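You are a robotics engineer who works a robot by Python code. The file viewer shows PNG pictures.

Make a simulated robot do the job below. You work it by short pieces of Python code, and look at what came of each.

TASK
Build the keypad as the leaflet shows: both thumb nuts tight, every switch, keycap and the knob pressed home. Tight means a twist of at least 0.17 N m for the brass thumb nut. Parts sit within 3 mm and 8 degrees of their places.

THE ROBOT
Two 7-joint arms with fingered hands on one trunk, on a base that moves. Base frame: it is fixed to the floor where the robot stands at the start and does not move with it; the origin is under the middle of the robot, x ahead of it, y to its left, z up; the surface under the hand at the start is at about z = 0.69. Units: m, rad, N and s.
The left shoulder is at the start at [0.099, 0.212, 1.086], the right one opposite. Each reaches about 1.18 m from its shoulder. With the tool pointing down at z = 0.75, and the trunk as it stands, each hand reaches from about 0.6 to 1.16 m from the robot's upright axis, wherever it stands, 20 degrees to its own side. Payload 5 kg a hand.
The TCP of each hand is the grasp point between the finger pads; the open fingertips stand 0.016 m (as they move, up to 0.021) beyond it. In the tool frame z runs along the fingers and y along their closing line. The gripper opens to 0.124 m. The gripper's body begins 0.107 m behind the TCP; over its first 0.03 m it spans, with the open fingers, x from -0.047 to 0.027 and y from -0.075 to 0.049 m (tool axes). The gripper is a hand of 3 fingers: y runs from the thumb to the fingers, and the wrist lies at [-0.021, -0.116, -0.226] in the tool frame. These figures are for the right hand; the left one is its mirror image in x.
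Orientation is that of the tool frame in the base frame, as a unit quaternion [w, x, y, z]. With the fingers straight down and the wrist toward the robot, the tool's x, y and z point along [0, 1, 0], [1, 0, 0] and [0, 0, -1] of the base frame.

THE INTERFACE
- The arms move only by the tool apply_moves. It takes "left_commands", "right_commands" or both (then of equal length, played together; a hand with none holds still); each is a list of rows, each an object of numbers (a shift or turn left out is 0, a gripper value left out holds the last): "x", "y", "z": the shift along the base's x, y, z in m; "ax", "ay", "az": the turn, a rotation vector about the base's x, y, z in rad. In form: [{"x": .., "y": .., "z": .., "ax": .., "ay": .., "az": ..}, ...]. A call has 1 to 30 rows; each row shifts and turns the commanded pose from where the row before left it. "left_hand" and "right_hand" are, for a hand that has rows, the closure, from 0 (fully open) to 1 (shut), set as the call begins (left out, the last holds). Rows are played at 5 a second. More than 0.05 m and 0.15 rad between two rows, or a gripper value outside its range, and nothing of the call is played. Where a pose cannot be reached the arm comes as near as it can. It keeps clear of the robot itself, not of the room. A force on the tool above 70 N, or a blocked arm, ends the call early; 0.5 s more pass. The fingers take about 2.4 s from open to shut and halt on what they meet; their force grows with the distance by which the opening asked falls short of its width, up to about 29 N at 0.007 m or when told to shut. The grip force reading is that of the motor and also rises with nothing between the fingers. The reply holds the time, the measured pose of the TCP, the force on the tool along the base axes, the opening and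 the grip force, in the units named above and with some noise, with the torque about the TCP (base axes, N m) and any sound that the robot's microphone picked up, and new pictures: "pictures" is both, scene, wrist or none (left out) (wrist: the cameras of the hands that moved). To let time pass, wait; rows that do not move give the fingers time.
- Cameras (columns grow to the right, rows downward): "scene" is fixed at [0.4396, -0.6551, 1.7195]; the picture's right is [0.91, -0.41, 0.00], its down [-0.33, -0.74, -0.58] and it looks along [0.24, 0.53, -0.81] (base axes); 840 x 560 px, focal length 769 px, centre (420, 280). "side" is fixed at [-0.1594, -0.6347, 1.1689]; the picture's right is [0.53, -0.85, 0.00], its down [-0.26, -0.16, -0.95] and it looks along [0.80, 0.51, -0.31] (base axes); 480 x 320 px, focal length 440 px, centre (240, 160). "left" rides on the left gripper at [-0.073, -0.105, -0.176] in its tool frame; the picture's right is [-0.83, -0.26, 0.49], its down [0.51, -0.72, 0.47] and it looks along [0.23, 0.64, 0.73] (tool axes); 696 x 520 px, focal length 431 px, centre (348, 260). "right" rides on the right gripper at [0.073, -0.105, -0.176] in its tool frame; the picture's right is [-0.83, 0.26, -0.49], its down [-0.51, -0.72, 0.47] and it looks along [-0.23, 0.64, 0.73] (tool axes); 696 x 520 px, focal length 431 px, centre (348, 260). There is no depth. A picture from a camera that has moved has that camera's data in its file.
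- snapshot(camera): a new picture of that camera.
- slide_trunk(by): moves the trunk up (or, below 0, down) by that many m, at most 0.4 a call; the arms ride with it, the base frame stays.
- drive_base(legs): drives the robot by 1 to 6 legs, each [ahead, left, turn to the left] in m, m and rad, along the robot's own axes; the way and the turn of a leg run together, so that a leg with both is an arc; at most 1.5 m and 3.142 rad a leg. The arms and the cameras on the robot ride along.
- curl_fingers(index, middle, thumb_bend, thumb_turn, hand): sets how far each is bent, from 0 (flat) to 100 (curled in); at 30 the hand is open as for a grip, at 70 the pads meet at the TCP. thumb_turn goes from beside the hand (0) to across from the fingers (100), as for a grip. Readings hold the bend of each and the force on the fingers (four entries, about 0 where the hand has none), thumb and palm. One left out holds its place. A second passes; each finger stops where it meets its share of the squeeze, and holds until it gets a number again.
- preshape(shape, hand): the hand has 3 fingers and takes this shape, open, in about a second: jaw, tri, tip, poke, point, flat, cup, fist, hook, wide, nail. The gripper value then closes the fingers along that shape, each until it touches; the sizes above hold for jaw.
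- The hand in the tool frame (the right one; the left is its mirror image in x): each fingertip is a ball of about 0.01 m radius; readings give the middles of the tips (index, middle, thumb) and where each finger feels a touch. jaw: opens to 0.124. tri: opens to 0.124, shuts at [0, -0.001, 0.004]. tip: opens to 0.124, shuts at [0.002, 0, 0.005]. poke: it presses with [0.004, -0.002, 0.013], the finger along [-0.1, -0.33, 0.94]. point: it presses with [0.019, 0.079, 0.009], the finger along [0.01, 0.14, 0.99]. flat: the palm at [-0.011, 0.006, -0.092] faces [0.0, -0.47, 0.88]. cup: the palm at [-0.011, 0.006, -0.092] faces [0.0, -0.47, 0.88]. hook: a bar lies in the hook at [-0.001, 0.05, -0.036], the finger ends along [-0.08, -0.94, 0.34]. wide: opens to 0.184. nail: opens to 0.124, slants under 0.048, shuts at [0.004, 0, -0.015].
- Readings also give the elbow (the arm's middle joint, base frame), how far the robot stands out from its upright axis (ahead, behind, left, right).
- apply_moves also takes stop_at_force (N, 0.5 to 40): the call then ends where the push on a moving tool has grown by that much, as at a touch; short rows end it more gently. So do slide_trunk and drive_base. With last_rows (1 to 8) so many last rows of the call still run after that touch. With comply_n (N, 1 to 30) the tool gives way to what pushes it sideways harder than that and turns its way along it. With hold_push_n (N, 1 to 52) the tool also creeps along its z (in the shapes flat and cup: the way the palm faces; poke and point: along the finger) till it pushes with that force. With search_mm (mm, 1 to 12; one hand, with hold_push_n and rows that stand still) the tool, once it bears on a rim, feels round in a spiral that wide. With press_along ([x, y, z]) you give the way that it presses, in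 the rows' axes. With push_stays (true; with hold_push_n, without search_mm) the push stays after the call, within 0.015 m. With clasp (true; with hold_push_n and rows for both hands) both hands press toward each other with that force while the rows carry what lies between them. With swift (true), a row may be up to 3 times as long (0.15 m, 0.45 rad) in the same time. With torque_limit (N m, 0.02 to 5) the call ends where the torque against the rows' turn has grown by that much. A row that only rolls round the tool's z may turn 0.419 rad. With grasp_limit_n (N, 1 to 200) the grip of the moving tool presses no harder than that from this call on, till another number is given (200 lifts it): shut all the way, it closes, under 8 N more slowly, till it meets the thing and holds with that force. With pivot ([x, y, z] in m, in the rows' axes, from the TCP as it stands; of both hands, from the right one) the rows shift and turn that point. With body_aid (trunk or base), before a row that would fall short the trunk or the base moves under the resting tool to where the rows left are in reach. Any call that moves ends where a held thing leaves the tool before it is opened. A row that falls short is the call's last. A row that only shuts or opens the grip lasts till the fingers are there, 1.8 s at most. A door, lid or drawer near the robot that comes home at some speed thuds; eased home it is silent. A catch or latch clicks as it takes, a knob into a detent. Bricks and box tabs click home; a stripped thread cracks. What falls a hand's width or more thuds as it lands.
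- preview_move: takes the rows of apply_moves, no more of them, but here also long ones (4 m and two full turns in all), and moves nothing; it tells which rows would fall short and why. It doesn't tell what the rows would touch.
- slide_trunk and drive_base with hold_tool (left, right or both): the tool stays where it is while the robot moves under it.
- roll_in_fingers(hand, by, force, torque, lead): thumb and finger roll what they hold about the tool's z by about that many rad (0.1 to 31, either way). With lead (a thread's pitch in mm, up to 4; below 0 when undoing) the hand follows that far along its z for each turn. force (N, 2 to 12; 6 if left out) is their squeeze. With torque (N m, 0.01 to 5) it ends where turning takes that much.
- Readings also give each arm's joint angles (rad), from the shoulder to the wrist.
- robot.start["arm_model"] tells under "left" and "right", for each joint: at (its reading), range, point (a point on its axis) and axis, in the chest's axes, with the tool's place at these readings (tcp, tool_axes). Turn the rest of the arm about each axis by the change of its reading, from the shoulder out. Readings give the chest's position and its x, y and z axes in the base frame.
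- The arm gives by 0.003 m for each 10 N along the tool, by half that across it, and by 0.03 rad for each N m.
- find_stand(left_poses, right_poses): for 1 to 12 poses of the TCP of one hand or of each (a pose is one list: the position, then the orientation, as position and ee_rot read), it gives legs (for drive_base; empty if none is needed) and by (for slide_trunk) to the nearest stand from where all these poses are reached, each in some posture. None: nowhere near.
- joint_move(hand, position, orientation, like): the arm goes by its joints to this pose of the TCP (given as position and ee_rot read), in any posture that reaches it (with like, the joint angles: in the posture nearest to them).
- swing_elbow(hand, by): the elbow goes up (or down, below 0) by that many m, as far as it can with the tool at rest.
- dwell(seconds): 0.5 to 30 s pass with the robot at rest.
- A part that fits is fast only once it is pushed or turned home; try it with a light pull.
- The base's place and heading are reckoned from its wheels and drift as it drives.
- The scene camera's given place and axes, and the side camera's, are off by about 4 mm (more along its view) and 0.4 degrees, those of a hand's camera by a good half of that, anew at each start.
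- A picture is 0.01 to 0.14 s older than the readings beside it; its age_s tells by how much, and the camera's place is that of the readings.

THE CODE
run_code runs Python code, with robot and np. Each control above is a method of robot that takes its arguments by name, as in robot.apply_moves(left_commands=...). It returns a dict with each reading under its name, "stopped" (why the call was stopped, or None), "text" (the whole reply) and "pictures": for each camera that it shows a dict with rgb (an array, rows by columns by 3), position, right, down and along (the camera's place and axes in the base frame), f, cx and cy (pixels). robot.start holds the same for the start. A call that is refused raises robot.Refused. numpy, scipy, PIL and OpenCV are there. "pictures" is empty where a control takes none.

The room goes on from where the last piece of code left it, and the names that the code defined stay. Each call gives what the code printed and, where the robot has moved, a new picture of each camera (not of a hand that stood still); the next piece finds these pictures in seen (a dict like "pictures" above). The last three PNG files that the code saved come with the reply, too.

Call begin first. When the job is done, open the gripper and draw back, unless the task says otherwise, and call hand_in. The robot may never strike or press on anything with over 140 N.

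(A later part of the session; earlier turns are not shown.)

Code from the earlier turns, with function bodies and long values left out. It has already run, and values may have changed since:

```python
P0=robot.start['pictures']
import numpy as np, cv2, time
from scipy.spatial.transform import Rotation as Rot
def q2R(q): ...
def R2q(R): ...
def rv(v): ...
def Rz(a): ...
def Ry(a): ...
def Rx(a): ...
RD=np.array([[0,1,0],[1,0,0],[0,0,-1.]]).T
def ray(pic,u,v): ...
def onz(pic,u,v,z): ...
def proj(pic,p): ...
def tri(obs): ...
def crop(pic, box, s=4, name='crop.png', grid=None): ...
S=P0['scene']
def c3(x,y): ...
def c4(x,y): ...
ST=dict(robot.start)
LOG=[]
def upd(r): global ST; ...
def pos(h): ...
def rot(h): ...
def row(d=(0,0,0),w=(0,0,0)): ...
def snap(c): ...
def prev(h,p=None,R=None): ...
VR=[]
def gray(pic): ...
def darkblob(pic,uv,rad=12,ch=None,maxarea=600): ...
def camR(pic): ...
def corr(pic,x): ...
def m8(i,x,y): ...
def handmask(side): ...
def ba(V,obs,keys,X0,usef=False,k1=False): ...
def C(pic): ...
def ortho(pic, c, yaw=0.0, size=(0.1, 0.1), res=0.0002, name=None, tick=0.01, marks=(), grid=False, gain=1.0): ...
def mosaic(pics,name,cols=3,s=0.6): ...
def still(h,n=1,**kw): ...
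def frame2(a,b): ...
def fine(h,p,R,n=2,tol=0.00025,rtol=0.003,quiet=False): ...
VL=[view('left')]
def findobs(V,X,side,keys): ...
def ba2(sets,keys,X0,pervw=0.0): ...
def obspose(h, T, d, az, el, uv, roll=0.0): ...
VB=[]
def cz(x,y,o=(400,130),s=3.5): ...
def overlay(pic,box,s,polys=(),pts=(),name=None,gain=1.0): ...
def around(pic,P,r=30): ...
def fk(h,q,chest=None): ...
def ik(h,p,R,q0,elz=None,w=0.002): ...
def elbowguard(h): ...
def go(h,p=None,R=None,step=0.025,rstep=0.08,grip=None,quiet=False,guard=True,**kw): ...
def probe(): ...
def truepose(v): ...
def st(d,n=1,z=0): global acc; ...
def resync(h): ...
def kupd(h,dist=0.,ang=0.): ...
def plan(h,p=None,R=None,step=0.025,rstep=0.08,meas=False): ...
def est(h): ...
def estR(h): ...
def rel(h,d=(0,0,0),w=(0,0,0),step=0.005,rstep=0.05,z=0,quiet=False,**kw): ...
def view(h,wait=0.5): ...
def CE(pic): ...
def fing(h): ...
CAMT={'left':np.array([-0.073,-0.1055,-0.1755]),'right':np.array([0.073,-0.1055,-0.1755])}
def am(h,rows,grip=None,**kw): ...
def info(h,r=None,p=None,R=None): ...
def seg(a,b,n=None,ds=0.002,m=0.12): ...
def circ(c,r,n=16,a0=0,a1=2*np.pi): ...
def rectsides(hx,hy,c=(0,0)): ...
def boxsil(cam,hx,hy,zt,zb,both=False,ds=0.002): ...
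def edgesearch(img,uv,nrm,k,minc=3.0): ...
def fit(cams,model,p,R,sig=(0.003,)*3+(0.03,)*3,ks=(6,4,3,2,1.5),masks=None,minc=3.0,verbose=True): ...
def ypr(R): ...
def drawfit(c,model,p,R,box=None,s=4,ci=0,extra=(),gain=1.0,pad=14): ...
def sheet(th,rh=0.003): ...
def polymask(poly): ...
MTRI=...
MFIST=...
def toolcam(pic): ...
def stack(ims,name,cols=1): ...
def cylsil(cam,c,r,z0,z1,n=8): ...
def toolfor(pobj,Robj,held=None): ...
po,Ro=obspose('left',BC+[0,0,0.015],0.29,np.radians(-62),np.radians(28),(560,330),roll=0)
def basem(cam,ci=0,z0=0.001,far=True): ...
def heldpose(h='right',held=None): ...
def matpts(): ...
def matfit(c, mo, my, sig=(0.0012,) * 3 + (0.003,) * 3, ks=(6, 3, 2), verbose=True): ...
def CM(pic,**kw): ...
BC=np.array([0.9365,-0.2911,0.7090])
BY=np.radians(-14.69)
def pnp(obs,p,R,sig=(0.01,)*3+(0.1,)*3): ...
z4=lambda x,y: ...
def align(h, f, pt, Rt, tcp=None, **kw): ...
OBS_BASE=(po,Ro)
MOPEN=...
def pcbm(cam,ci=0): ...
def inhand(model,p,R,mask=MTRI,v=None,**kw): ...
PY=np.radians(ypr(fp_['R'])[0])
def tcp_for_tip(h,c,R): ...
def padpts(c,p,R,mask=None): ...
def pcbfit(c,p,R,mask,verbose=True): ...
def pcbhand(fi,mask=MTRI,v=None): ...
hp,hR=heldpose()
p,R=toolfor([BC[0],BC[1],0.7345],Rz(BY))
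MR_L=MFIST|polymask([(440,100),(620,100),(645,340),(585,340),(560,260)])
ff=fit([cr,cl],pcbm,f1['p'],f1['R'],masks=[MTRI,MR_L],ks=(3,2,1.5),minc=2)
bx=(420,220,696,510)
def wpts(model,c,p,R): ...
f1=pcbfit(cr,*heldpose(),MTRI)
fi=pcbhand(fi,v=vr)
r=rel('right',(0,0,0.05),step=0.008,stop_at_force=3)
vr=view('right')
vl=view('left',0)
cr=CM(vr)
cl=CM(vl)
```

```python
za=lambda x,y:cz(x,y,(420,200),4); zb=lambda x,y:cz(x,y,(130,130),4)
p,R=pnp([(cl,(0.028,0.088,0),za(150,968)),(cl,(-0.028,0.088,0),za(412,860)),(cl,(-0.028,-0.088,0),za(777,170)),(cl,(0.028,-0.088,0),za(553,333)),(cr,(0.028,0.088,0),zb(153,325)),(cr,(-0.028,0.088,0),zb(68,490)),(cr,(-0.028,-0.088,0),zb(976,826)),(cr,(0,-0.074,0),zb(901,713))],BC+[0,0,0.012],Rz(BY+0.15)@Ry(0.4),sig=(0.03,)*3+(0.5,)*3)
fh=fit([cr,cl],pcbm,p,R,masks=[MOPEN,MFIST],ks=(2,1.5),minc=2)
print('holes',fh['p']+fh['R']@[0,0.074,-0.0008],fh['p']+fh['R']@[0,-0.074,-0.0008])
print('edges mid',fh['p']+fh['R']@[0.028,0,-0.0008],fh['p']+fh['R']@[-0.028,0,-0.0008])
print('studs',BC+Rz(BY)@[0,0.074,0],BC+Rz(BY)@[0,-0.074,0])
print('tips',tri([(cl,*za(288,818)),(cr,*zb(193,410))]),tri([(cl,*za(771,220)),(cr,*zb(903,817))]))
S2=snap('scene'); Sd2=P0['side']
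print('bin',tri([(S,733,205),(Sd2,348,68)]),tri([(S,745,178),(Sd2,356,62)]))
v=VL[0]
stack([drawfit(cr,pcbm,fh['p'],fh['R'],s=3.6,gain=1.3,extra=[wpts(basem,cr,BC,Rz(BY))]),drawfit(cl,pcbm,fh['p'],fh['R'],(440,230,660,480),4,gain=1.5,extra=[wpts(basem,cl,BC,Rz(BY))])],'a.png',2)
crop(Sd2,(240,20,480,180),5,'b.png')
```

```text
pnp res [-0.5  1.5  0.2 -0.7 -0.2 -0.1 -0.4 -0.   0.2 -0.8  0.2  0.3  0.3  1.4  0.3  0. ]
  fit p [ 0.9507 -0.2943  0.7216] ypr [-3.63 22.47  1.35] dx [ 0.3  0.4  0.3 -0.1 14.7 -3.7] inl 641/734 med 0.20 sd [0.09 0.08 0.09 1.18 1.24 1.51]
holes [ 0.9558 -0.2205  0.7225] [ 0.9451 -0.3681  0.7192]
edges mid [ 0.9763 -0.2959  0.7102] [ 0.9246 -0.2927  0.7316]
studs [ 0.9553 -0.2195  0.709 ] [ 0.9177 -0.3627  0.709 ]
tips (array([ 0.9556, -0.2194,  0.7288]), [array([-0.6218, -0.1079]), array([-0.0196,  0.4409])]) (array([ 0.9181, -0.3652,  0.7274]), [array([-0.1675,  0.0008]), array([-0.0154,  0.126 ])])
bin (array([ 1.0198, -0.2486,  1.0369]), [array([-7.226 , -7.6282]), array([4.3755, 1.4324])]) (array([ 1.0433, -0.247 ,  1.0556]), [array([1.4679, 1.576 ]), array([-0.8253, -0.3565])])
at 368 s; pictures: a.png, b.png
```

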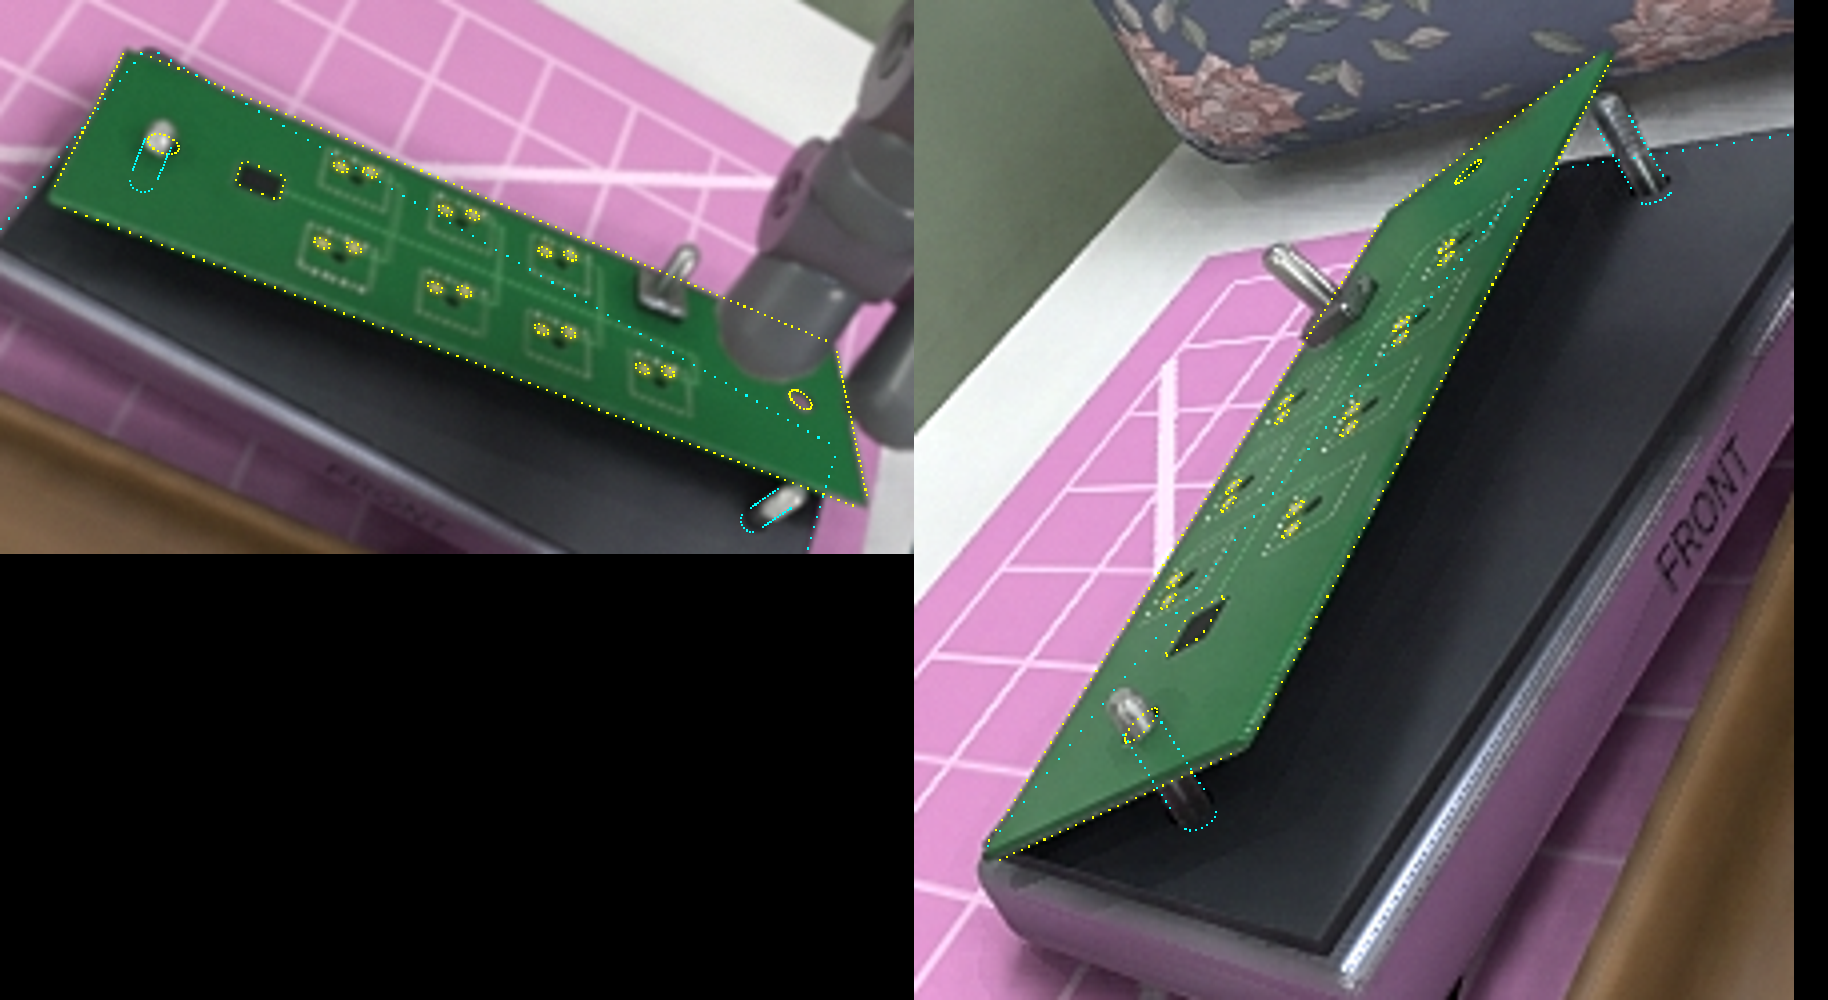

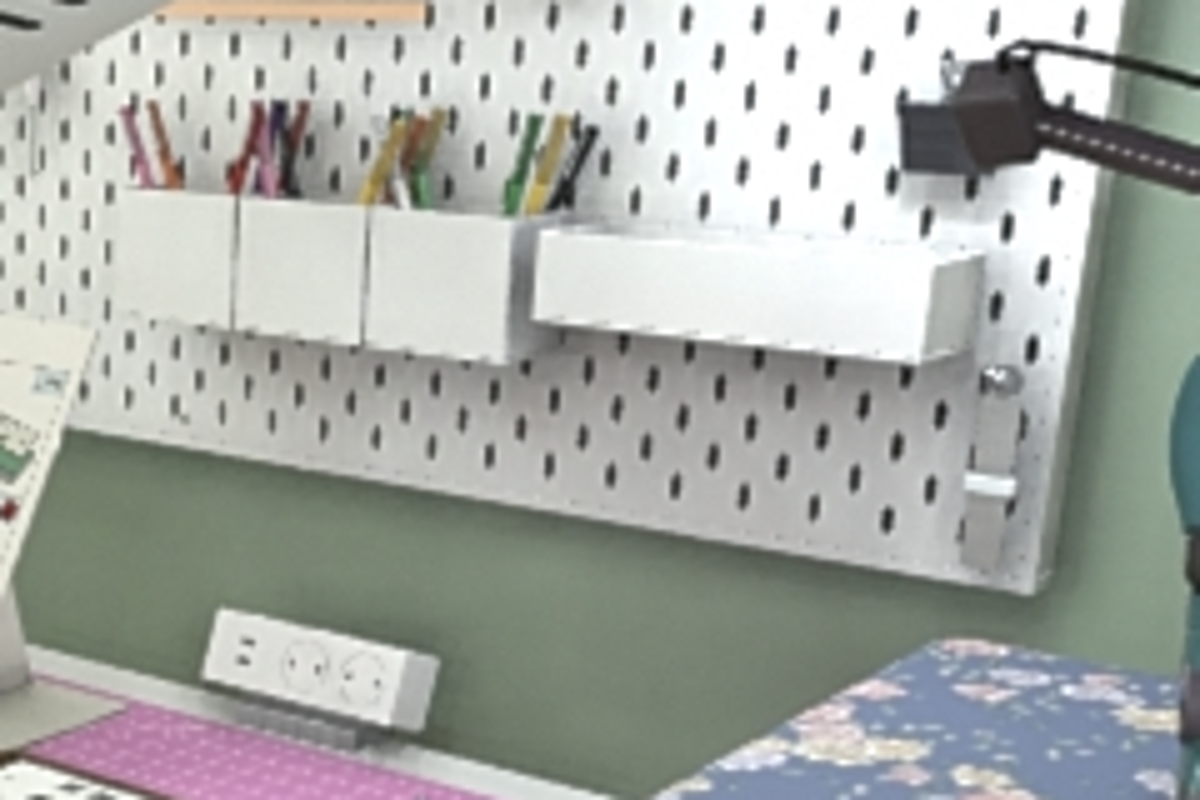

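```python
def studR(cam,ci=0): return cylsil(cam,np.zeros(3),0.0025,0.004,0.0165,16)
def studL(cam,ci=0): return cylsil(cam,np.zeros(3),0.0025,0.0155,0.018,5)+(cylsil(cam,np.zeros(3),0.0025,0.003,0.006,5) if ci==1 else [])
sR=BC+Rz(BY)@[0,-0.074,0]; sL=BC+Rz(BY)@[0,0.074,0]
fR=fit([cr,cl],studR,sR,np.eye(3),sig=(0.002,0.002,1e-5,1e-5,1e-5,1e-5),ks=(2.5,2,1.5))
fL=fit([cr,cl],studL,sL,np.eye(3),sig=(0.002,0.002,1e-5,1e-5,1e-5,1e-5),ks=(2.5,2,1.5))
ims=[]
for f_,m in ((fL,studL),(fR,studR)):
    for ci,c in enumerate((cr,cl)): ims.append(drawfit(c,m,f_['p'],f_['R'],around(c,f_['p']+[0,0,0.01],26),9,ci,gain=1.5))
stack(ims,'a.png',4)
stack([crop(VB[0],(0,0,696,300),1.3,None),crop(vl,(0,0,696,300),1.3,None),crop(VR[1],(0,0,696,300),1.3,None),crop(VL[0],(0,0,696,300),1.3,None)],'b.png',2)
```

```text
fit p [ 0.9178 -0.3636  0.709 ] ypr [-0. -0.  0.] dx [ 0.  -0.9  0.   0.  -0.  -0. ] inl 58/64 med 0.17 sd [0.2  0.35 0.01 0.01 0.01 0.01]
  fit p [ 0.9558 -0.2197  0.709 ] ypr [-0.  0. -0.] dx [ 0.5 -0.2  0.  -0.   0.  -0. ] inl 22/30 med 0.13 sd [0.26 0.25 0.01 0.01 0.01 0.01]
at 368 s; pictures: a.png, b.png
```

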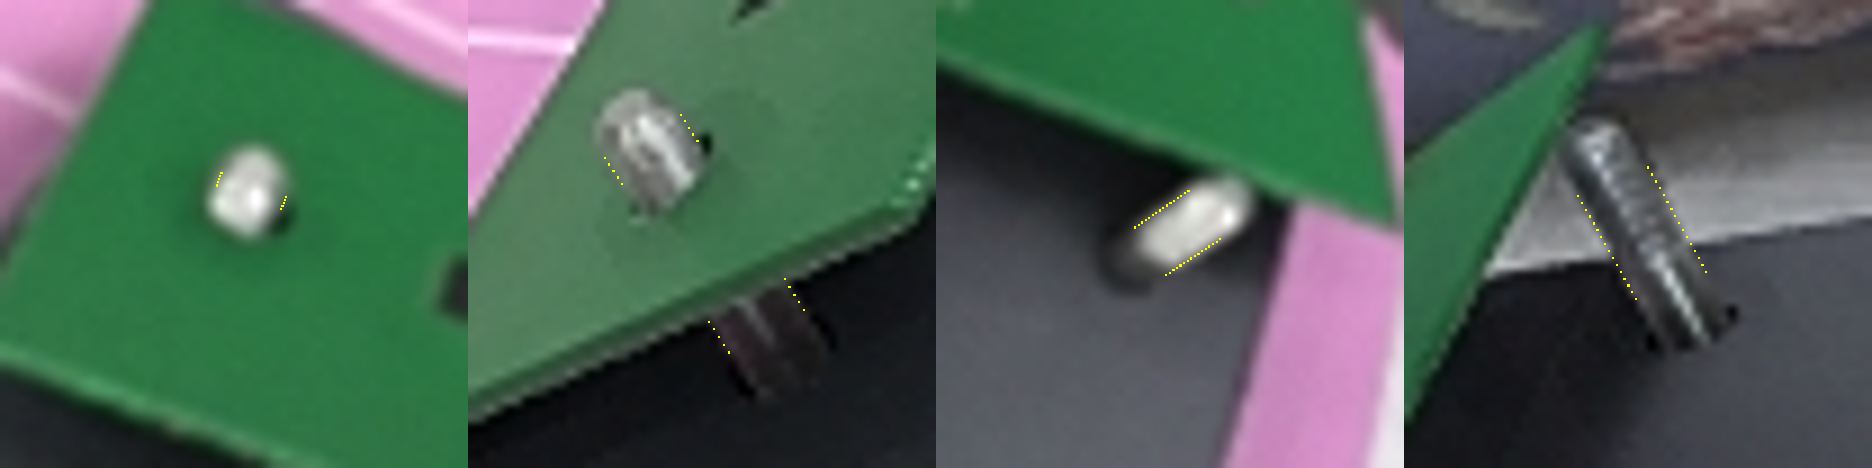

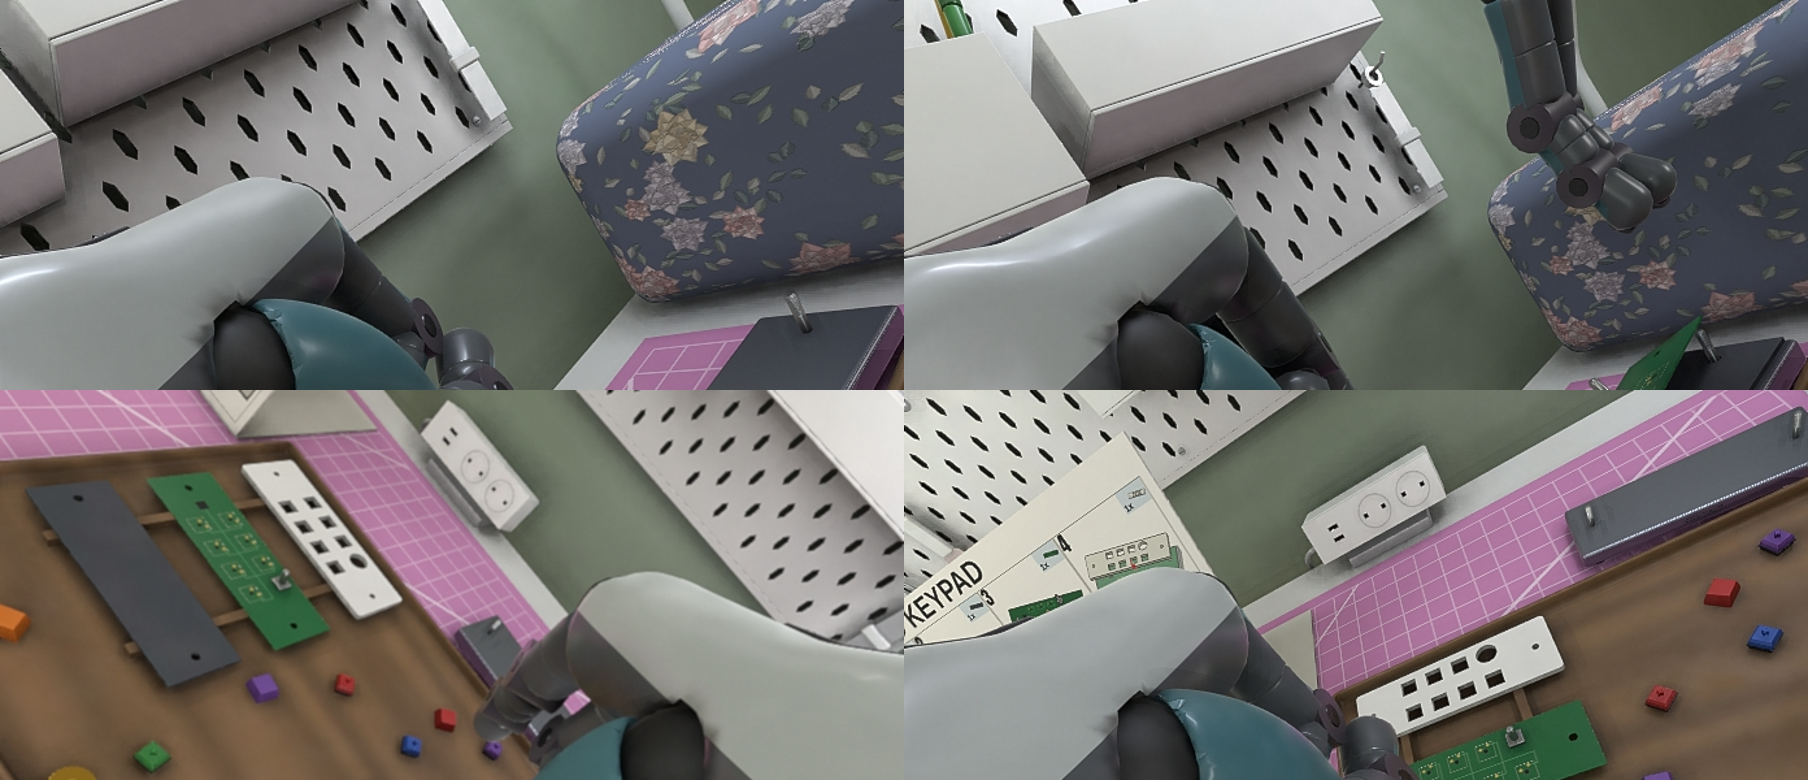

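```python
print(tri([(C(VB[0]),50/1.3,37/1.3),(cl,(1092-904)/1.3,107/1.3),(Sd2,240+533/5,20+320/5)]))
print(tri([(cl,(1381-904)/1.3,18/1.3),(Sd2,240+920/5,20+362/5)]))
print('cup',tri([(C(VB[0]),55/1.3,133/1.3),(cl,(1088-904)/1.3,182/1.3),(Sd2,240+505/5,20+362/5)]))
BC=np.array([0.9368,-0.2913,0.7090]); BY=np.radians(-14.72)
sR=BC+Rz(BY)@[0,-0.074,0]; sL=BC+Rz(BY)@[0,0.074,0]
# grip: board's top plane in the tool at z=3.2 mm, pitch 1 deg
HG=(np.array([0.0,-0.0008,0.0032]),RD@Ry(np.radians(1.0)))
p,R=toolfor(fh['p'],fh['R'],HG); print(p,ypr(R@RD.T),'wrist',p+R@[-0.021,-0.116,-0.226],'cam',p+R@CAMT['right'],'knuckle',p+R@[0,0.09,-0.06])
q,e,el=ik('right',p,R,np.array(ST['right_joint angles']),1.05); print(q,e,el, fk('right',q)[2][4:])
print('left',pos('left'),cl['position'])
```

```text
(array([ 1.0605, -0.224 ,  0.9883]), [array([-6.0449, -3.3683]), array([-1.4067, -0.8778]), array([0.7017, 0.9771])])
(array([ 1.023 , -0.437 ,  0.9885]), [array([-1.9532, -1.975 ]), array([0.271 , 0.8799])])
cup (array([ 1.0723, -0.2058,  0.9602]), [array([-6.6329, -2.2974]), array([-2.5828, -2.296 ]), array([0.8372, 1.3363])])
[ 0.9527 -0.2945  0.7243] [-3.6553 21.467   1.336 ] wrist [ 0.9256 -0.3191  0.9765] cam [ 0.9238 -0.2237  0.9277] knuckle [ 1.0581 -0.3027  0.7472]
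[ 2.1304  0.6083 -1.6938  1.0076  1.4948 -1.1499  0.5085] 3.124609973602492e-05 [ 0.5106 -0.4559  1.0499] [[ 0.653  -0.4347  1.0272]
 [ 0.9255 -0.3195  0.976 ]
 [ 0.9403 -0.3194  0.9231]]
left [ 0.9869 -0.1839  0.7938] [ 0.8171 -0.0609  0.8582]
at 368 s; pictures: none, as the robot has not moved
```

```python
upd(robot.preshape(shape='fist',hand='left'))
OBS2=obspose('left',BC+[0,0,0.015],0.30,np.radians(-40),np.radians(26),(550,330),roll=0)
go('left',*OBS2,step=0.015,rstep=0.05)
go('right',p-R[:,2]*0.05,R,step=0.015,rstep=0.05,grip=0.44)
go('right',p-R[:,2]*0.018,R,step=0.006,stop_at_force=2)
vr=view('right'); vl=view('left',0)
Rt=estR('right'); fi=dict(p=Rt.T@(fh['p']-est('right')),R=Rt.T@fh['R']); print(fi['p']); fi=pcbhand(fi,MOPEN,vr)
```

```text
yaw,pitch [-35.7594 -42.8111] cam [ 0.7302 -0.118   0.8555] tcp [ 0.9325 -0.1737  0.7985] wrist [ 0.7511 -0.0171  0.8854]
L t=371.6 p=[ 0.9325 -0.1731  0.7965] est=[ 0.9325 -0.1733  0.7972] F=[0.0, -0.3, 0.6] T=[0.02, 0.0, 0.01] gap=0.0000 gf=0.0 elz=0.76 eR=[-0.001, -0.007, -0.001]
  (resync right [4.1 2.3 1.3] [ 0.003  0.006 -0.004] )
R t=373.9 p=[ 0.9749 -0.2946  0.7721] est=[ 0.9749 -0.2946  0.7721] F=[-1.3, -0.2, -0.2] T=[0.02, 0.04, 0.0] gap=0.0690 gf=0.0 elz=1.07 eR=[0.003, 0.006, -0.004]
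R t=375.6 p=[ 0.9566 -0.2952  0.7396] est=[ 0.9578 -0.2953  0.7403] F=[0.1, -0.8, -0.2] T=[0.02, -0.01, 0.0] gap=0.0690 gf=0.0 elz=1.06 eR=[0.001, -0.001, -0.007]
[-0.      0.0002  0.02  ]
  t=376.1 inhand [ 1.21 -1.11 17.74] ypr [-0.16  2.04 -0.22] pads 12 0.09 inl 206/252 gap 0.069
at 376 s; pictures: scene, right, left, side
```

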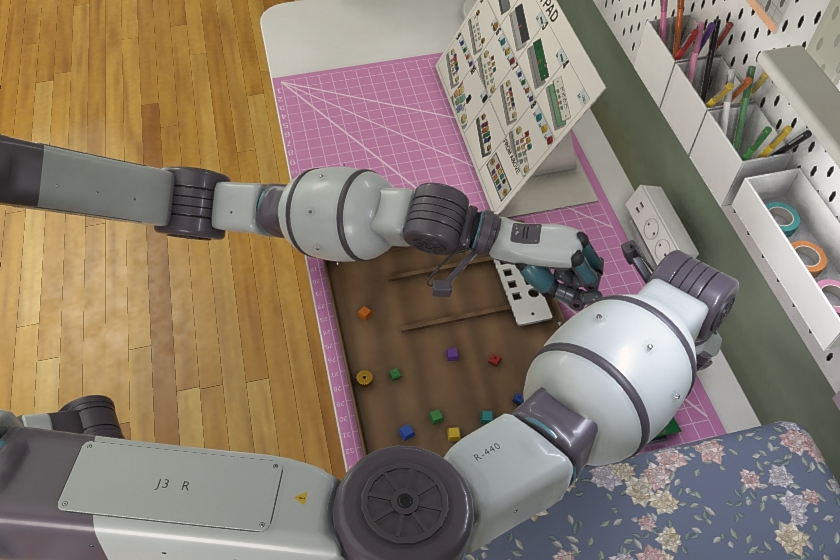

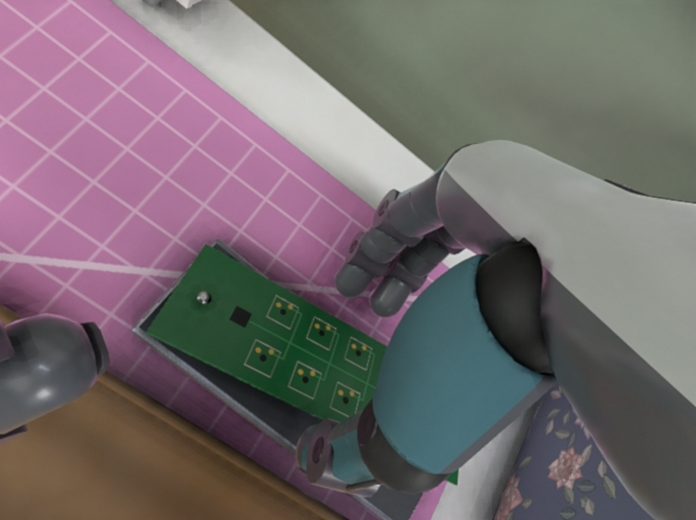

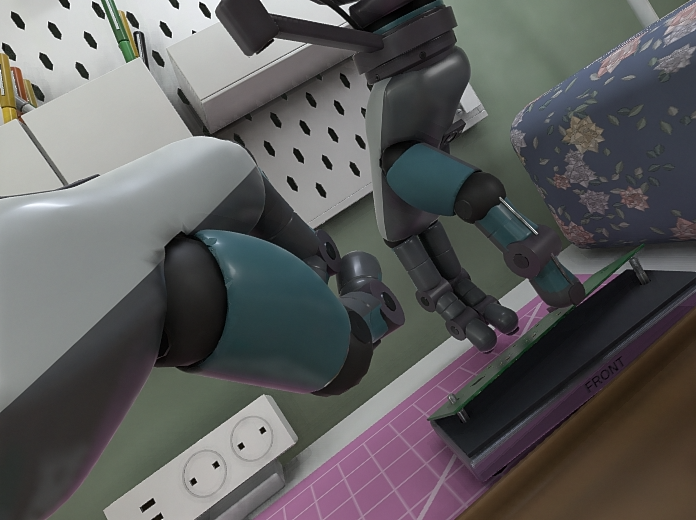

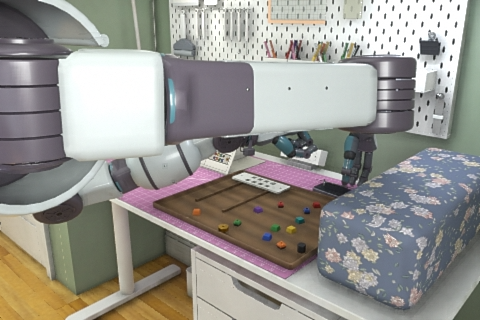

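```python
def elbowguard(h):
    lo,hi=(0.99,1.08) if h=='right' else (0.84,0.95)
    if ST[h+'_elbow'][2]<lo and ST[h+'_grasp_force']<99:
        upd(robot.swing_elbow(hand=h,by=float(hi-ST[h+'_elbow'][2]))); print('  elbow ->',ST[h+'_elbow'])
elbowguard('left')
def tomove(f,held,dz=0.,h='right',**kw):
    # move the tool so that the thing seen at f (tool frame) comes to 'held', dz short along the tool
    Rt=estR(h); dRt=f['R']@held[1].T; dp=f['p']-dRt@(held[0]+[0,0,dz])
    print('  tool move',np.round(dp*1000,2),np.round(Rot.from_matrix(dRt).as_rotvec(),4))
    r=rel(h,Rt@dp,Rt@Rot.from_matrix(dRt).as_rotvec(),**kw)
    return dict(p=held[0]+[0,0,dz],R=held[1]),r
still('right',2,grip=0.495)
fi,r=tomove(fi,HG,0.005,step=0.002,stop_at_force=2)
fi=pcbhand(fi,MOPEN,view('right',0.5)); fing('right')
fi,r=tomove(fi,HG,0.0,step=0.001,stop_at_force=2)
fi=pcbhand(fi,MOPEN,view('right',0.5)); fing('right')
```

```text
elbow -> [0.5324, 0.3637, 0.9499]
  tool move [ 1.24 -0.16  9.55] [ 0.0182 -0.0038  0.0027]
R t=380.8 p=[ 0.9538 -0.295   0.7294] est=[ 0.954  -0.2941  0.7309] F=[0.5, -1.2, -0.1] T=[-0.02, -0.01, -0.03] gap=0.0620 gf=0.0 elz=1.05
  t=381.3 inhand [ 0.34 -1.03  7.25] ypr [-0.16  1.33 -0.52] pads 11 0.09 inl 182/229 gap 0.062
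  tips [[0.0128, 0.0409, 0.0048], [-0.0119, 0.0416, 0.0051], [-0.0002, -0.0416, 0.0038]] forces [0.1, 0.1, 0.0, 0.0, 0.1, 0.0] gap 0.062 gf 0.1
  tool move [ 0.37 -0.21  4.06] [ 0.0059 -0.009   0.0025]
R t=382.8 p=[ 0.9526 -0.2934  0.7268] est=[ 0.9524 -0.2935  0.7271] F=[0.1, 0.1, -0.2] T=[-0.01, -0.02, 0.02] gap=0.0620 gf=0.1 elz=1.05
  t=383.3 inhand [-0.43 -1.69  3.99] ypr [0.13 0.28 0.29] pads 10 0.10 inl 175/222 gap 0.062
  tips [[0.0128, 0.0409, 0.0048], [-0.0119, 0.0416, 0.0051], [-0.0002, -0.0416, 0.0038]] forces [0.0, 0.0, 0.1, 0.0, 0.1, 0.0] gap 0.062 gf 0.0
at 383 s; pictures: scene, right, side
```

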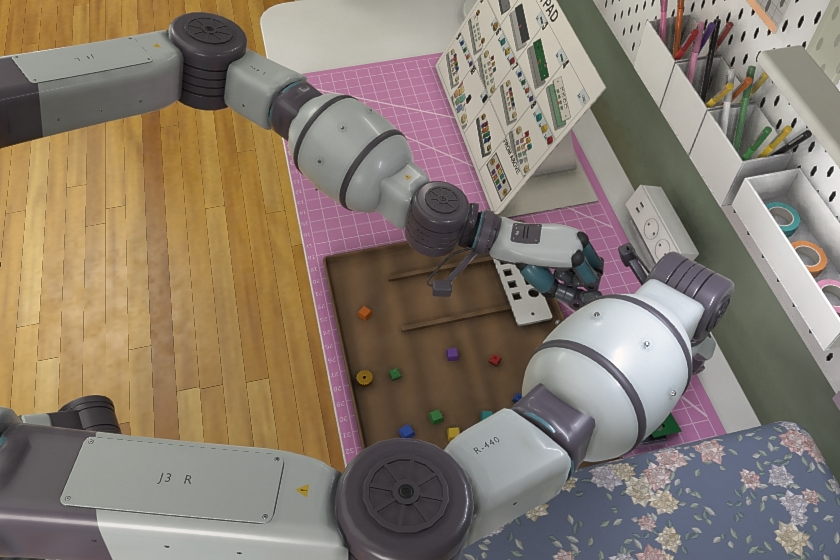

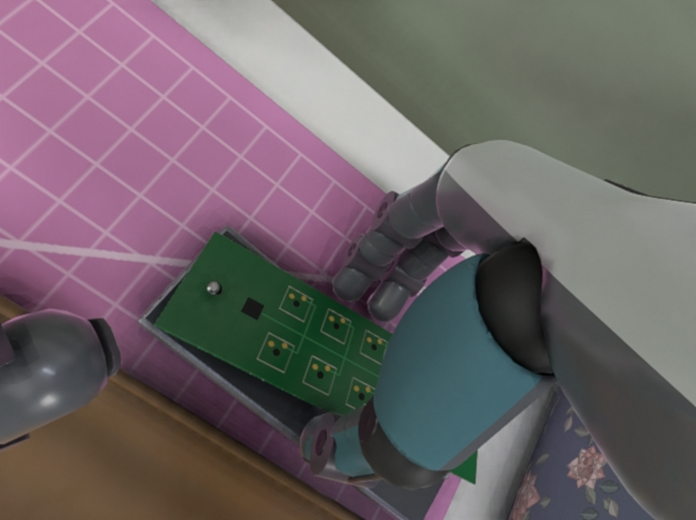

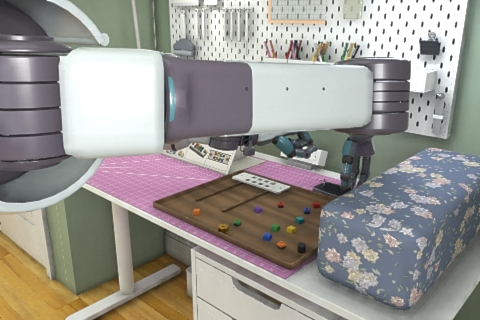

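```python
fi,r=tomove(fi,HG,0.0,step=0.001)
fi=pcbhand(fi,MOPEN,view('right',0.5)); fing('right')
if abs(fi['p'][2]-0.0032)<0.0006:
    r=still('right',3,grip=1.0,grasp_limit_n=6); info('right',r); fing('right')
    vr=view('right',0); fi=pcbhand(fi,MTRI,vr); HELD=(fi['p'],fi['R'])
    cr=CM(vr); f1=pcbfit(cr,*heldpose(),MTRI); print(f1['p'],ypr(f1['R']),'holes',f1['p']+f1['R']@[0,0.074,-0.0008],f1['p']+f1['R']@[0,-0.074,-0.0008])
```

```text
tool move [-0.45 -0.93  0.78] [-0.0126  0.005  -0.0023]
R t=383.9 p=[ 0.9508 -0.2946  0.7265] est=[ 0.9511 -0.294   0.7267] F=[0.2, 0.2, 0.5] T=[-0.01, -0.01, 0.04] gap=0.0620 gf=0.1 elz=1.05
  t=384.4 inhand [0.15 0.89 3.27] ypr [ 0.    0.56 -0.34] pads 9 0.08 inl 161/208 gap 0.062
  tips [[0.0128, 0.0409, 0.0048], [-0.0119, 0.0416, 0.0051], [-0.0002, -0.0416, 0.0038]] forces [0.0, 0.0, 0.1, 0.1, 0.1, 0.0] gap 0.062 gf 0.0
R t=385.8 p=[ 0.9509 -0.2946  0.7263] est=[ 0.9511 -0.294   0.7267] F=[0.6, 0.3, 0.7] T=[-0.03, 0.0, -0.03] gap=0.0511 gf=5.5 elz=1.05 |left_mean force: [0.23, -0.18, -0.1] |right_mean force: [0.36, -0.08, 0.14] |right_touch: [[0.0127, 0.0279, 0.0052], [-0.012, 0.0273, 0.0047], [-0.0006, -0.0284, 0.0043]]
  tips [[0.0129, 0.0343, 0.0044], [-0.0124, 0.0359, 0.0057], [-0.0005, -0.0364, 0.0033]] forces [3.7, 3.0, 0.1, 0.0, 6.2, 0.0] gap 0.0511 gf 5.5
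  t=385.8 inhand [ 0.45 -0.19  4.22] ypr [-0.18 -0.38  0.23] pads 9 0.08 inl 183/231 gap 0.0511
  mat x [ 0.7 -0.4 -0.3  1.2 -1.4  1. ] n 211 med 0.18 sd [0.35 0.33 0.16 1.25 1.39 0.53]
[ 0.9493 -0.2937  0.722 ] [-4.1514 21.8298  0.8254] holes [ 0.9548 -0.2199  0.7223] [ 0.9433 -0.3674  0.7203]
at 386 s; pictures: scene, right, side
```

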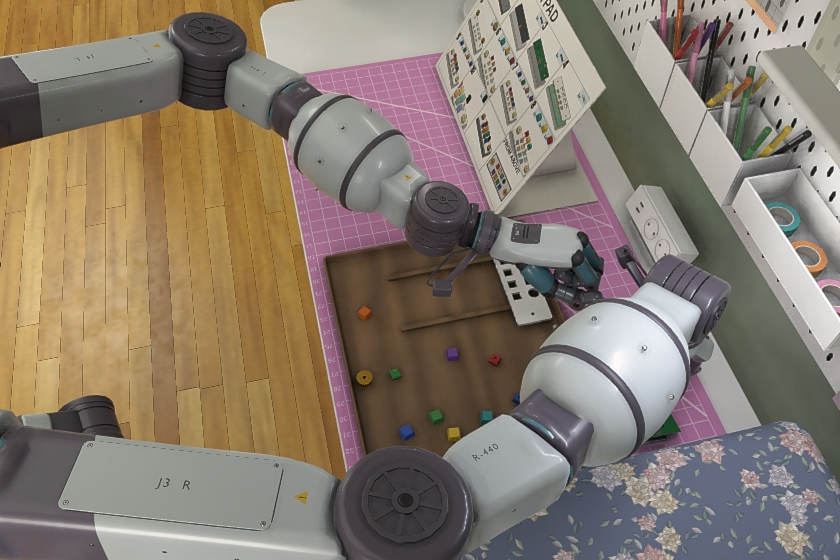

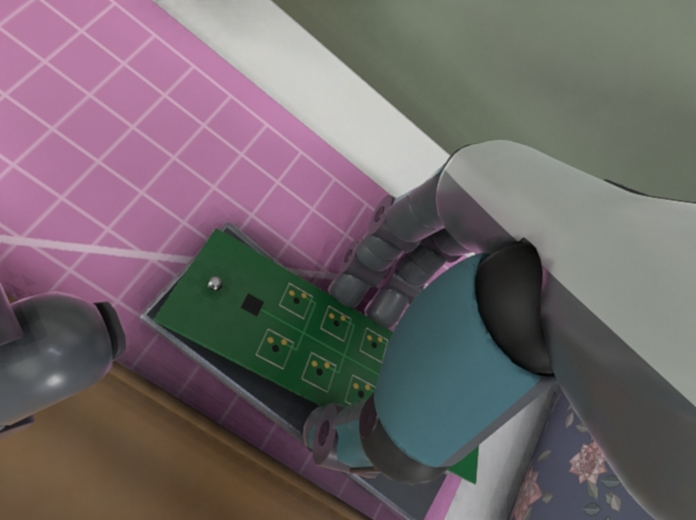

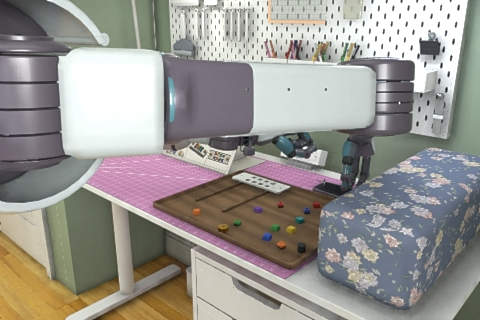

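```python
HL=np.array([0,0.074,-0.0008]); HR=np.array([0,-0.074,-0.0008])
def E(y,p,r): return Rot.from_euler('ZYX',[y,p,r],degrees=True).as_matrix()
def pcbstate(v=None):
    global fi,HELD,f1,cr,vr
    vr=v or view('right',0); fi=pcbhand(fi,MTRI,vr); HELD=(fi['p'],fi['R'])
    cr=CM(vr,verbose=False); tc=toolcam(vr)
    Rw=camR(cr)@camR(tc).T; tw=cr['position']-Rw@tc['position']
    f1=dict(p=tw+Rw@fi['p'],R=Rw@fi['R'],tcp=tw,Rt=Rw)
    print('     ypr',np.round(ypr(f1['R']),2),'L-stud',np.round((f1['p']+f1['R']@HL-sL)*1000,1),'R-stud',np.round((f1['p']+f1['R']@HR-sR)*1000,1),'F',ST['right_wrist_force'],'ff',ST['right_finger forces'],[t and t[2] for t in (LOG[-1].get('right_touch') or [])])
def pivot_to(Rn,hole,n=3,z=0):
    # bring the board's left hole to 'hole' and the board to Rn
    dR=Rn@f1['R'].T; h0=f1['p']+f1['R']@HL; w=Rot.from_matrix(dR).as_rotvec(); rows=[]; last=f1['tcp']
    for k in range(1,n+1):
        t=h0+(hole-h0)*k/n+rv(w*k/n)@(f1['tcp']-h0); rows.append(row(t-last,w/n)); last=t
    r=am('right',rows+[row()]*z)
    if r['stopped']: print(r['stopped'])
    return r
pcbstate(vr)
for k,(pi,ro) in enumerate([(17,-0.5),(11,-1.8),(5,-2.9),(0,-3.6)]):
    r=pivot_to(E(-4.15,pi,ro),np.array([sL[0],sL[1],0.7226+0.0001*k]),3); pcbstate()
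    if r['stopped'] or abs(fi['p'][2]-0.004)>0.0018: break
vl=view('left',0); crop(vl,(400,200,696,510),3.5,'a.png')
```

```text
t=385.8 inhand [ 0.45 -0.18  4.21] ypr [-0.17 -0.39  0.23] pads 9 0.08 inl 184/231 gap 0.0511
     ypr [-4.15 21.73  0.81] L-stud [-0.8 -0.2 13.2] R-stud [25.3 -4.6 11.3] F [0.6, 0.3, 0.7] ff [3.7, 3.0, 0.1, 0.0, 6.2, 0.0] [0.0052, 0.0047, 0.0043]
  t=386.8 inhand [ 0.52 -0.35  4.45] ypr [ 0.24 -0.44  0.79] pads 10 0.10 inl 182/231 gap 0.0509
     ypr [-3.87 16.68  0.12] L-stud [-0.8 -0.6 14.6] R-stud [26.7 -5.1 14.3] F [-0.2, 0.5, 0.3] ff [3.4, 3.0, 0.0, 0.0, 6.2, 0.0] [0.0051, 0.0052, 0.0045]
  t=387.7 inhand [ 0.55 -0.27  4.67] ypr [-0.09 -0.23  0.11] pads 10 0.09 inl 171/232 gap 0.0506
     ypr [-4.26 11.3  -2.39] L-stud [ 0.  -0.  12.2] R-stud [27.9 -4.4 18.3] F [-0.8, 0.7, 0.3] ff [3.1, 2.8, 0.0, 0.0, 6.1, 0.1] [0.0046, 0.0047, 0.0049]
  t=388.6 inhand [ 0.95 -0.83  4.33] ypr [ 0.18  0.13 -1.79] pads 10 0.10 inl 170/234 gap 0.0505
     ypr [-3.92  5.08 -4.68] L-stud [-0.4  1.1 13.1] R-stud [28.2 -3.  25.1] F [0.2, -0.5, -0.3] ff [3.0, 2.9, 0.1, 0.0, 6.1, 0.1] [0.0052, 0.0047, 0.0049]
  t=389.6 inhand [ 0.92 -0.61  4.69] ypr [ 0.55 -0.01 -1.53] pads 10 0.10 inl 191/233 gap 0.0505
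     ypr [-3.63  0.17 -3.29] L-stud [ 0.3 -0.7 13.1] R-stud [28.5 -5.  21.6] F [-0.7, 1.2, 0.0] ff [2.9, 3.1, 0.1, 0.0, 6.4, 0.0] [0.0053, 0.0056, 0.0053]
at 390 s; pictures: scene, right, side, a.png
```

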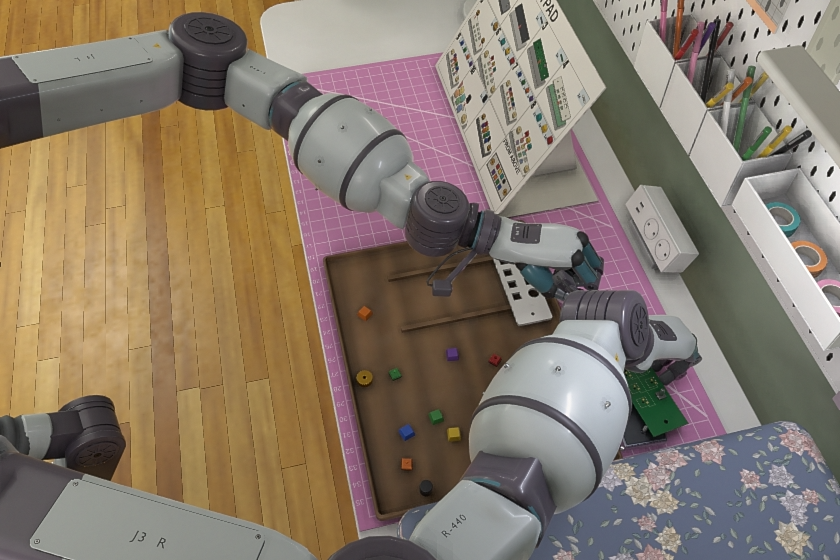

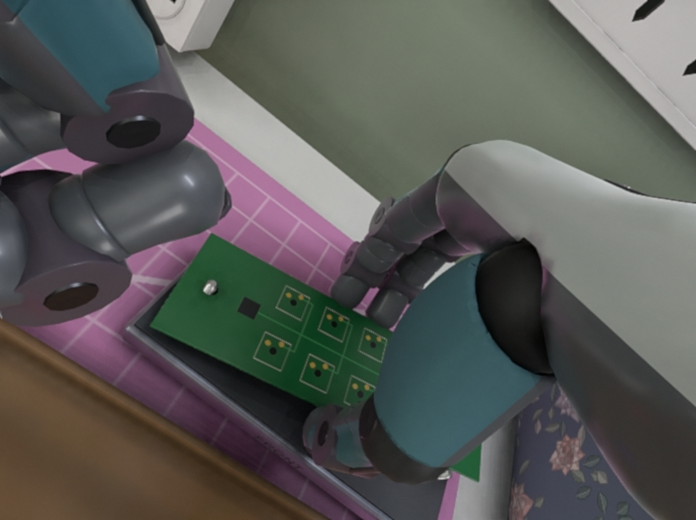

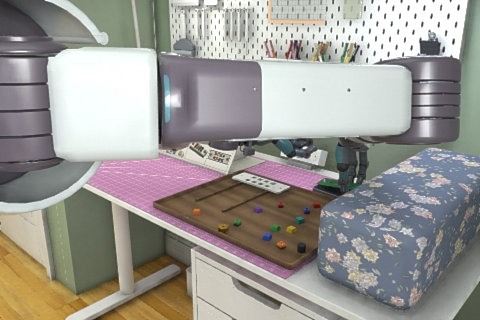

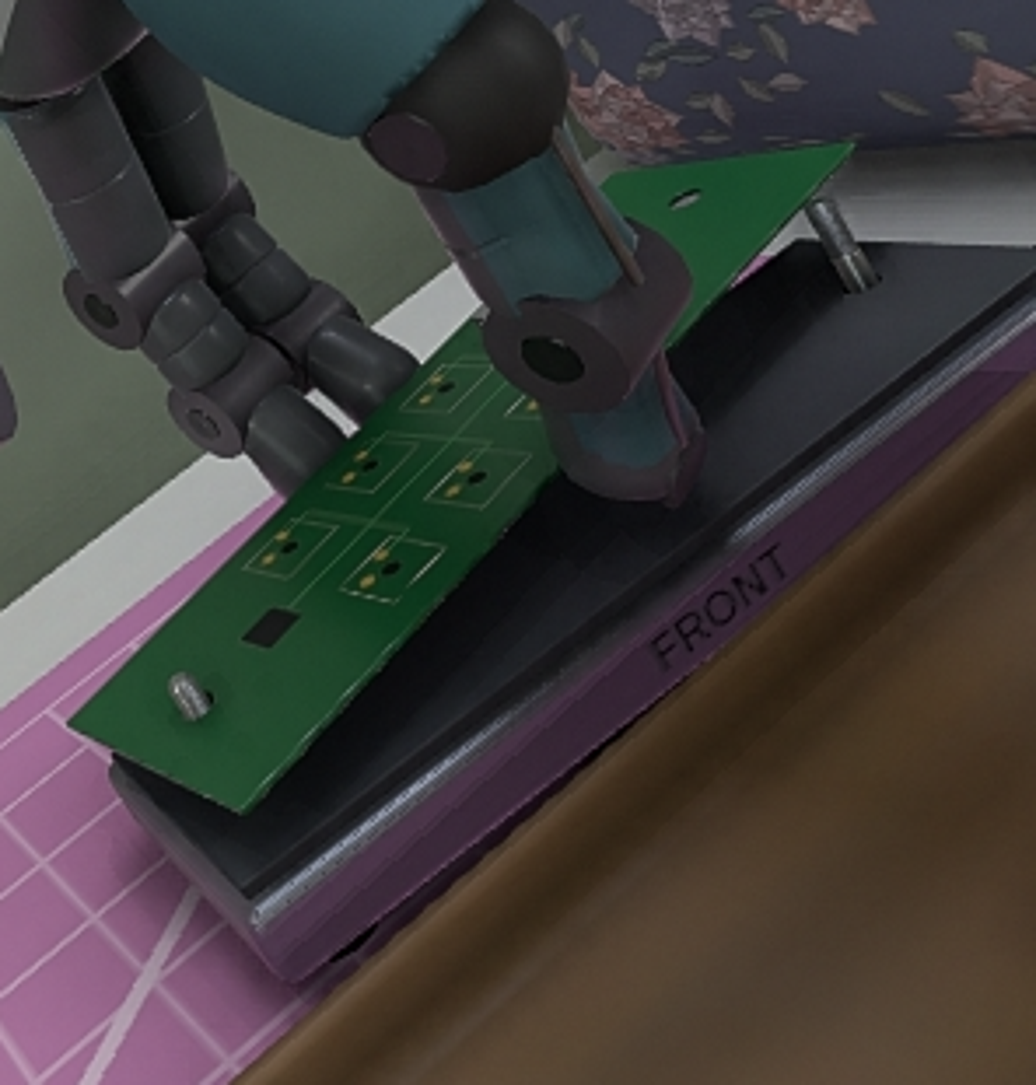

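```python
rel('left',(-0.005,0.025,0),step=0.03,quiet=True)
for k,(ya,ro) in enumerate([(-4.0,-4.3),(-10,-4.2),(-14.72,-4.0)]):
    r=pivot_to(E(ya,0,ro),np.array([sL[0],sL[1],0.7228]),2); pcbstate()
    if r['stopped'] or abs(fi['p'][2]-0.004)>0.002: break
vl=view('left',0); cl=CM(vl)
ff=fit([cr,cl],pcbm,f1['p'],f1['R'],masks=[MTRI,MFIST],ks=(3,2,1.5),minc=2)
print('L',np.round((ff['p']+ff['R']@HL-sL)*1000,1),'R',np.round((ff['p']+ff['R']@HR-sR)*1000,1))
bx=(410,220,696,510)
stack([drawfit(cr,pcbm,ff['p'],ff['R'],s=2.7,gain=1.3),drawfit(cl,pcbm,ff['p'],ff['R'],bx,3.3,gain=1.5,extra=[wpts(basem,cl,BC,Rz(BY))])],'a.png',2)
```

```text
t=391.1 inhand [ 0.95 -0.63  4.9 ] ypr [-0.12 -0.4  -1.21] pads 10 0.09 inl 194/235 gap 0.0505
     ypr [-4.78 -0.46 -3.98] L-stud [ 0.4 -0.7 13.6] R-stud [25.6 -4.6 23.9] F [0.3, 0.5, -0.8] ff [3.2, 2.6, 0.0, 0.1, 5.7, 0.0] [0.0043, 0.0052, 0.0053]
  t=391.9 inhand [ 0.76 -0.6   4.96] ypr [-0.15 -0.62 -0.79] pads 10 0.10 inl 192/234 gap 0.0505
     ypr [-9.98 -0.12 -3.91] L-stud [ 0.   1.  14.3] R-stud [12.  -1.3 24.4] F [-0.8, 1.2, 0.1] ff [3.2, 2.7, 0.1, 0.0, 5.7, 0.0] [0.0043, 0.0048, 0.0041]
  t=392.6 inhand [ 0.84 -0.68  4.84] ypr [-0.05 -0.49 -0.91] pads 10 0.09 inl 189/235 gap 0.0505
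     ypr [-14.56   0.07  -3.88] L-stud [-0.1  0.7 14.2] R-stud [ 0.4  0.9 24.2] F [-0.8, 0.1, -0.6] ff [3.1, 2.7, 0.0, 0.0, 5.8, 0.0] [0.0054, 0.0045, 0.006]
  mat x [ 0.7 -0.7  0.1 -0.2  1.5 -0.5] n 137 med 0.07 sd [0.33 0.45 0.51 1.17 1.28 1.13]
  fit p [ 0.9369 -0.2904  0.729 ] ypr [-14.61  -0.34  -4.01] dx [-0.  -0.  -0.  -4.  -6.3 -0.9] inl 474/634 med 0.30 sd [0.07 0.06 0.06 1.1  1.74 1.28]
L [-0.   0.7 14.1] R [ 0.3  1.  24.4]
at 393 s; pictures: scene, right, left, side, a.png
```

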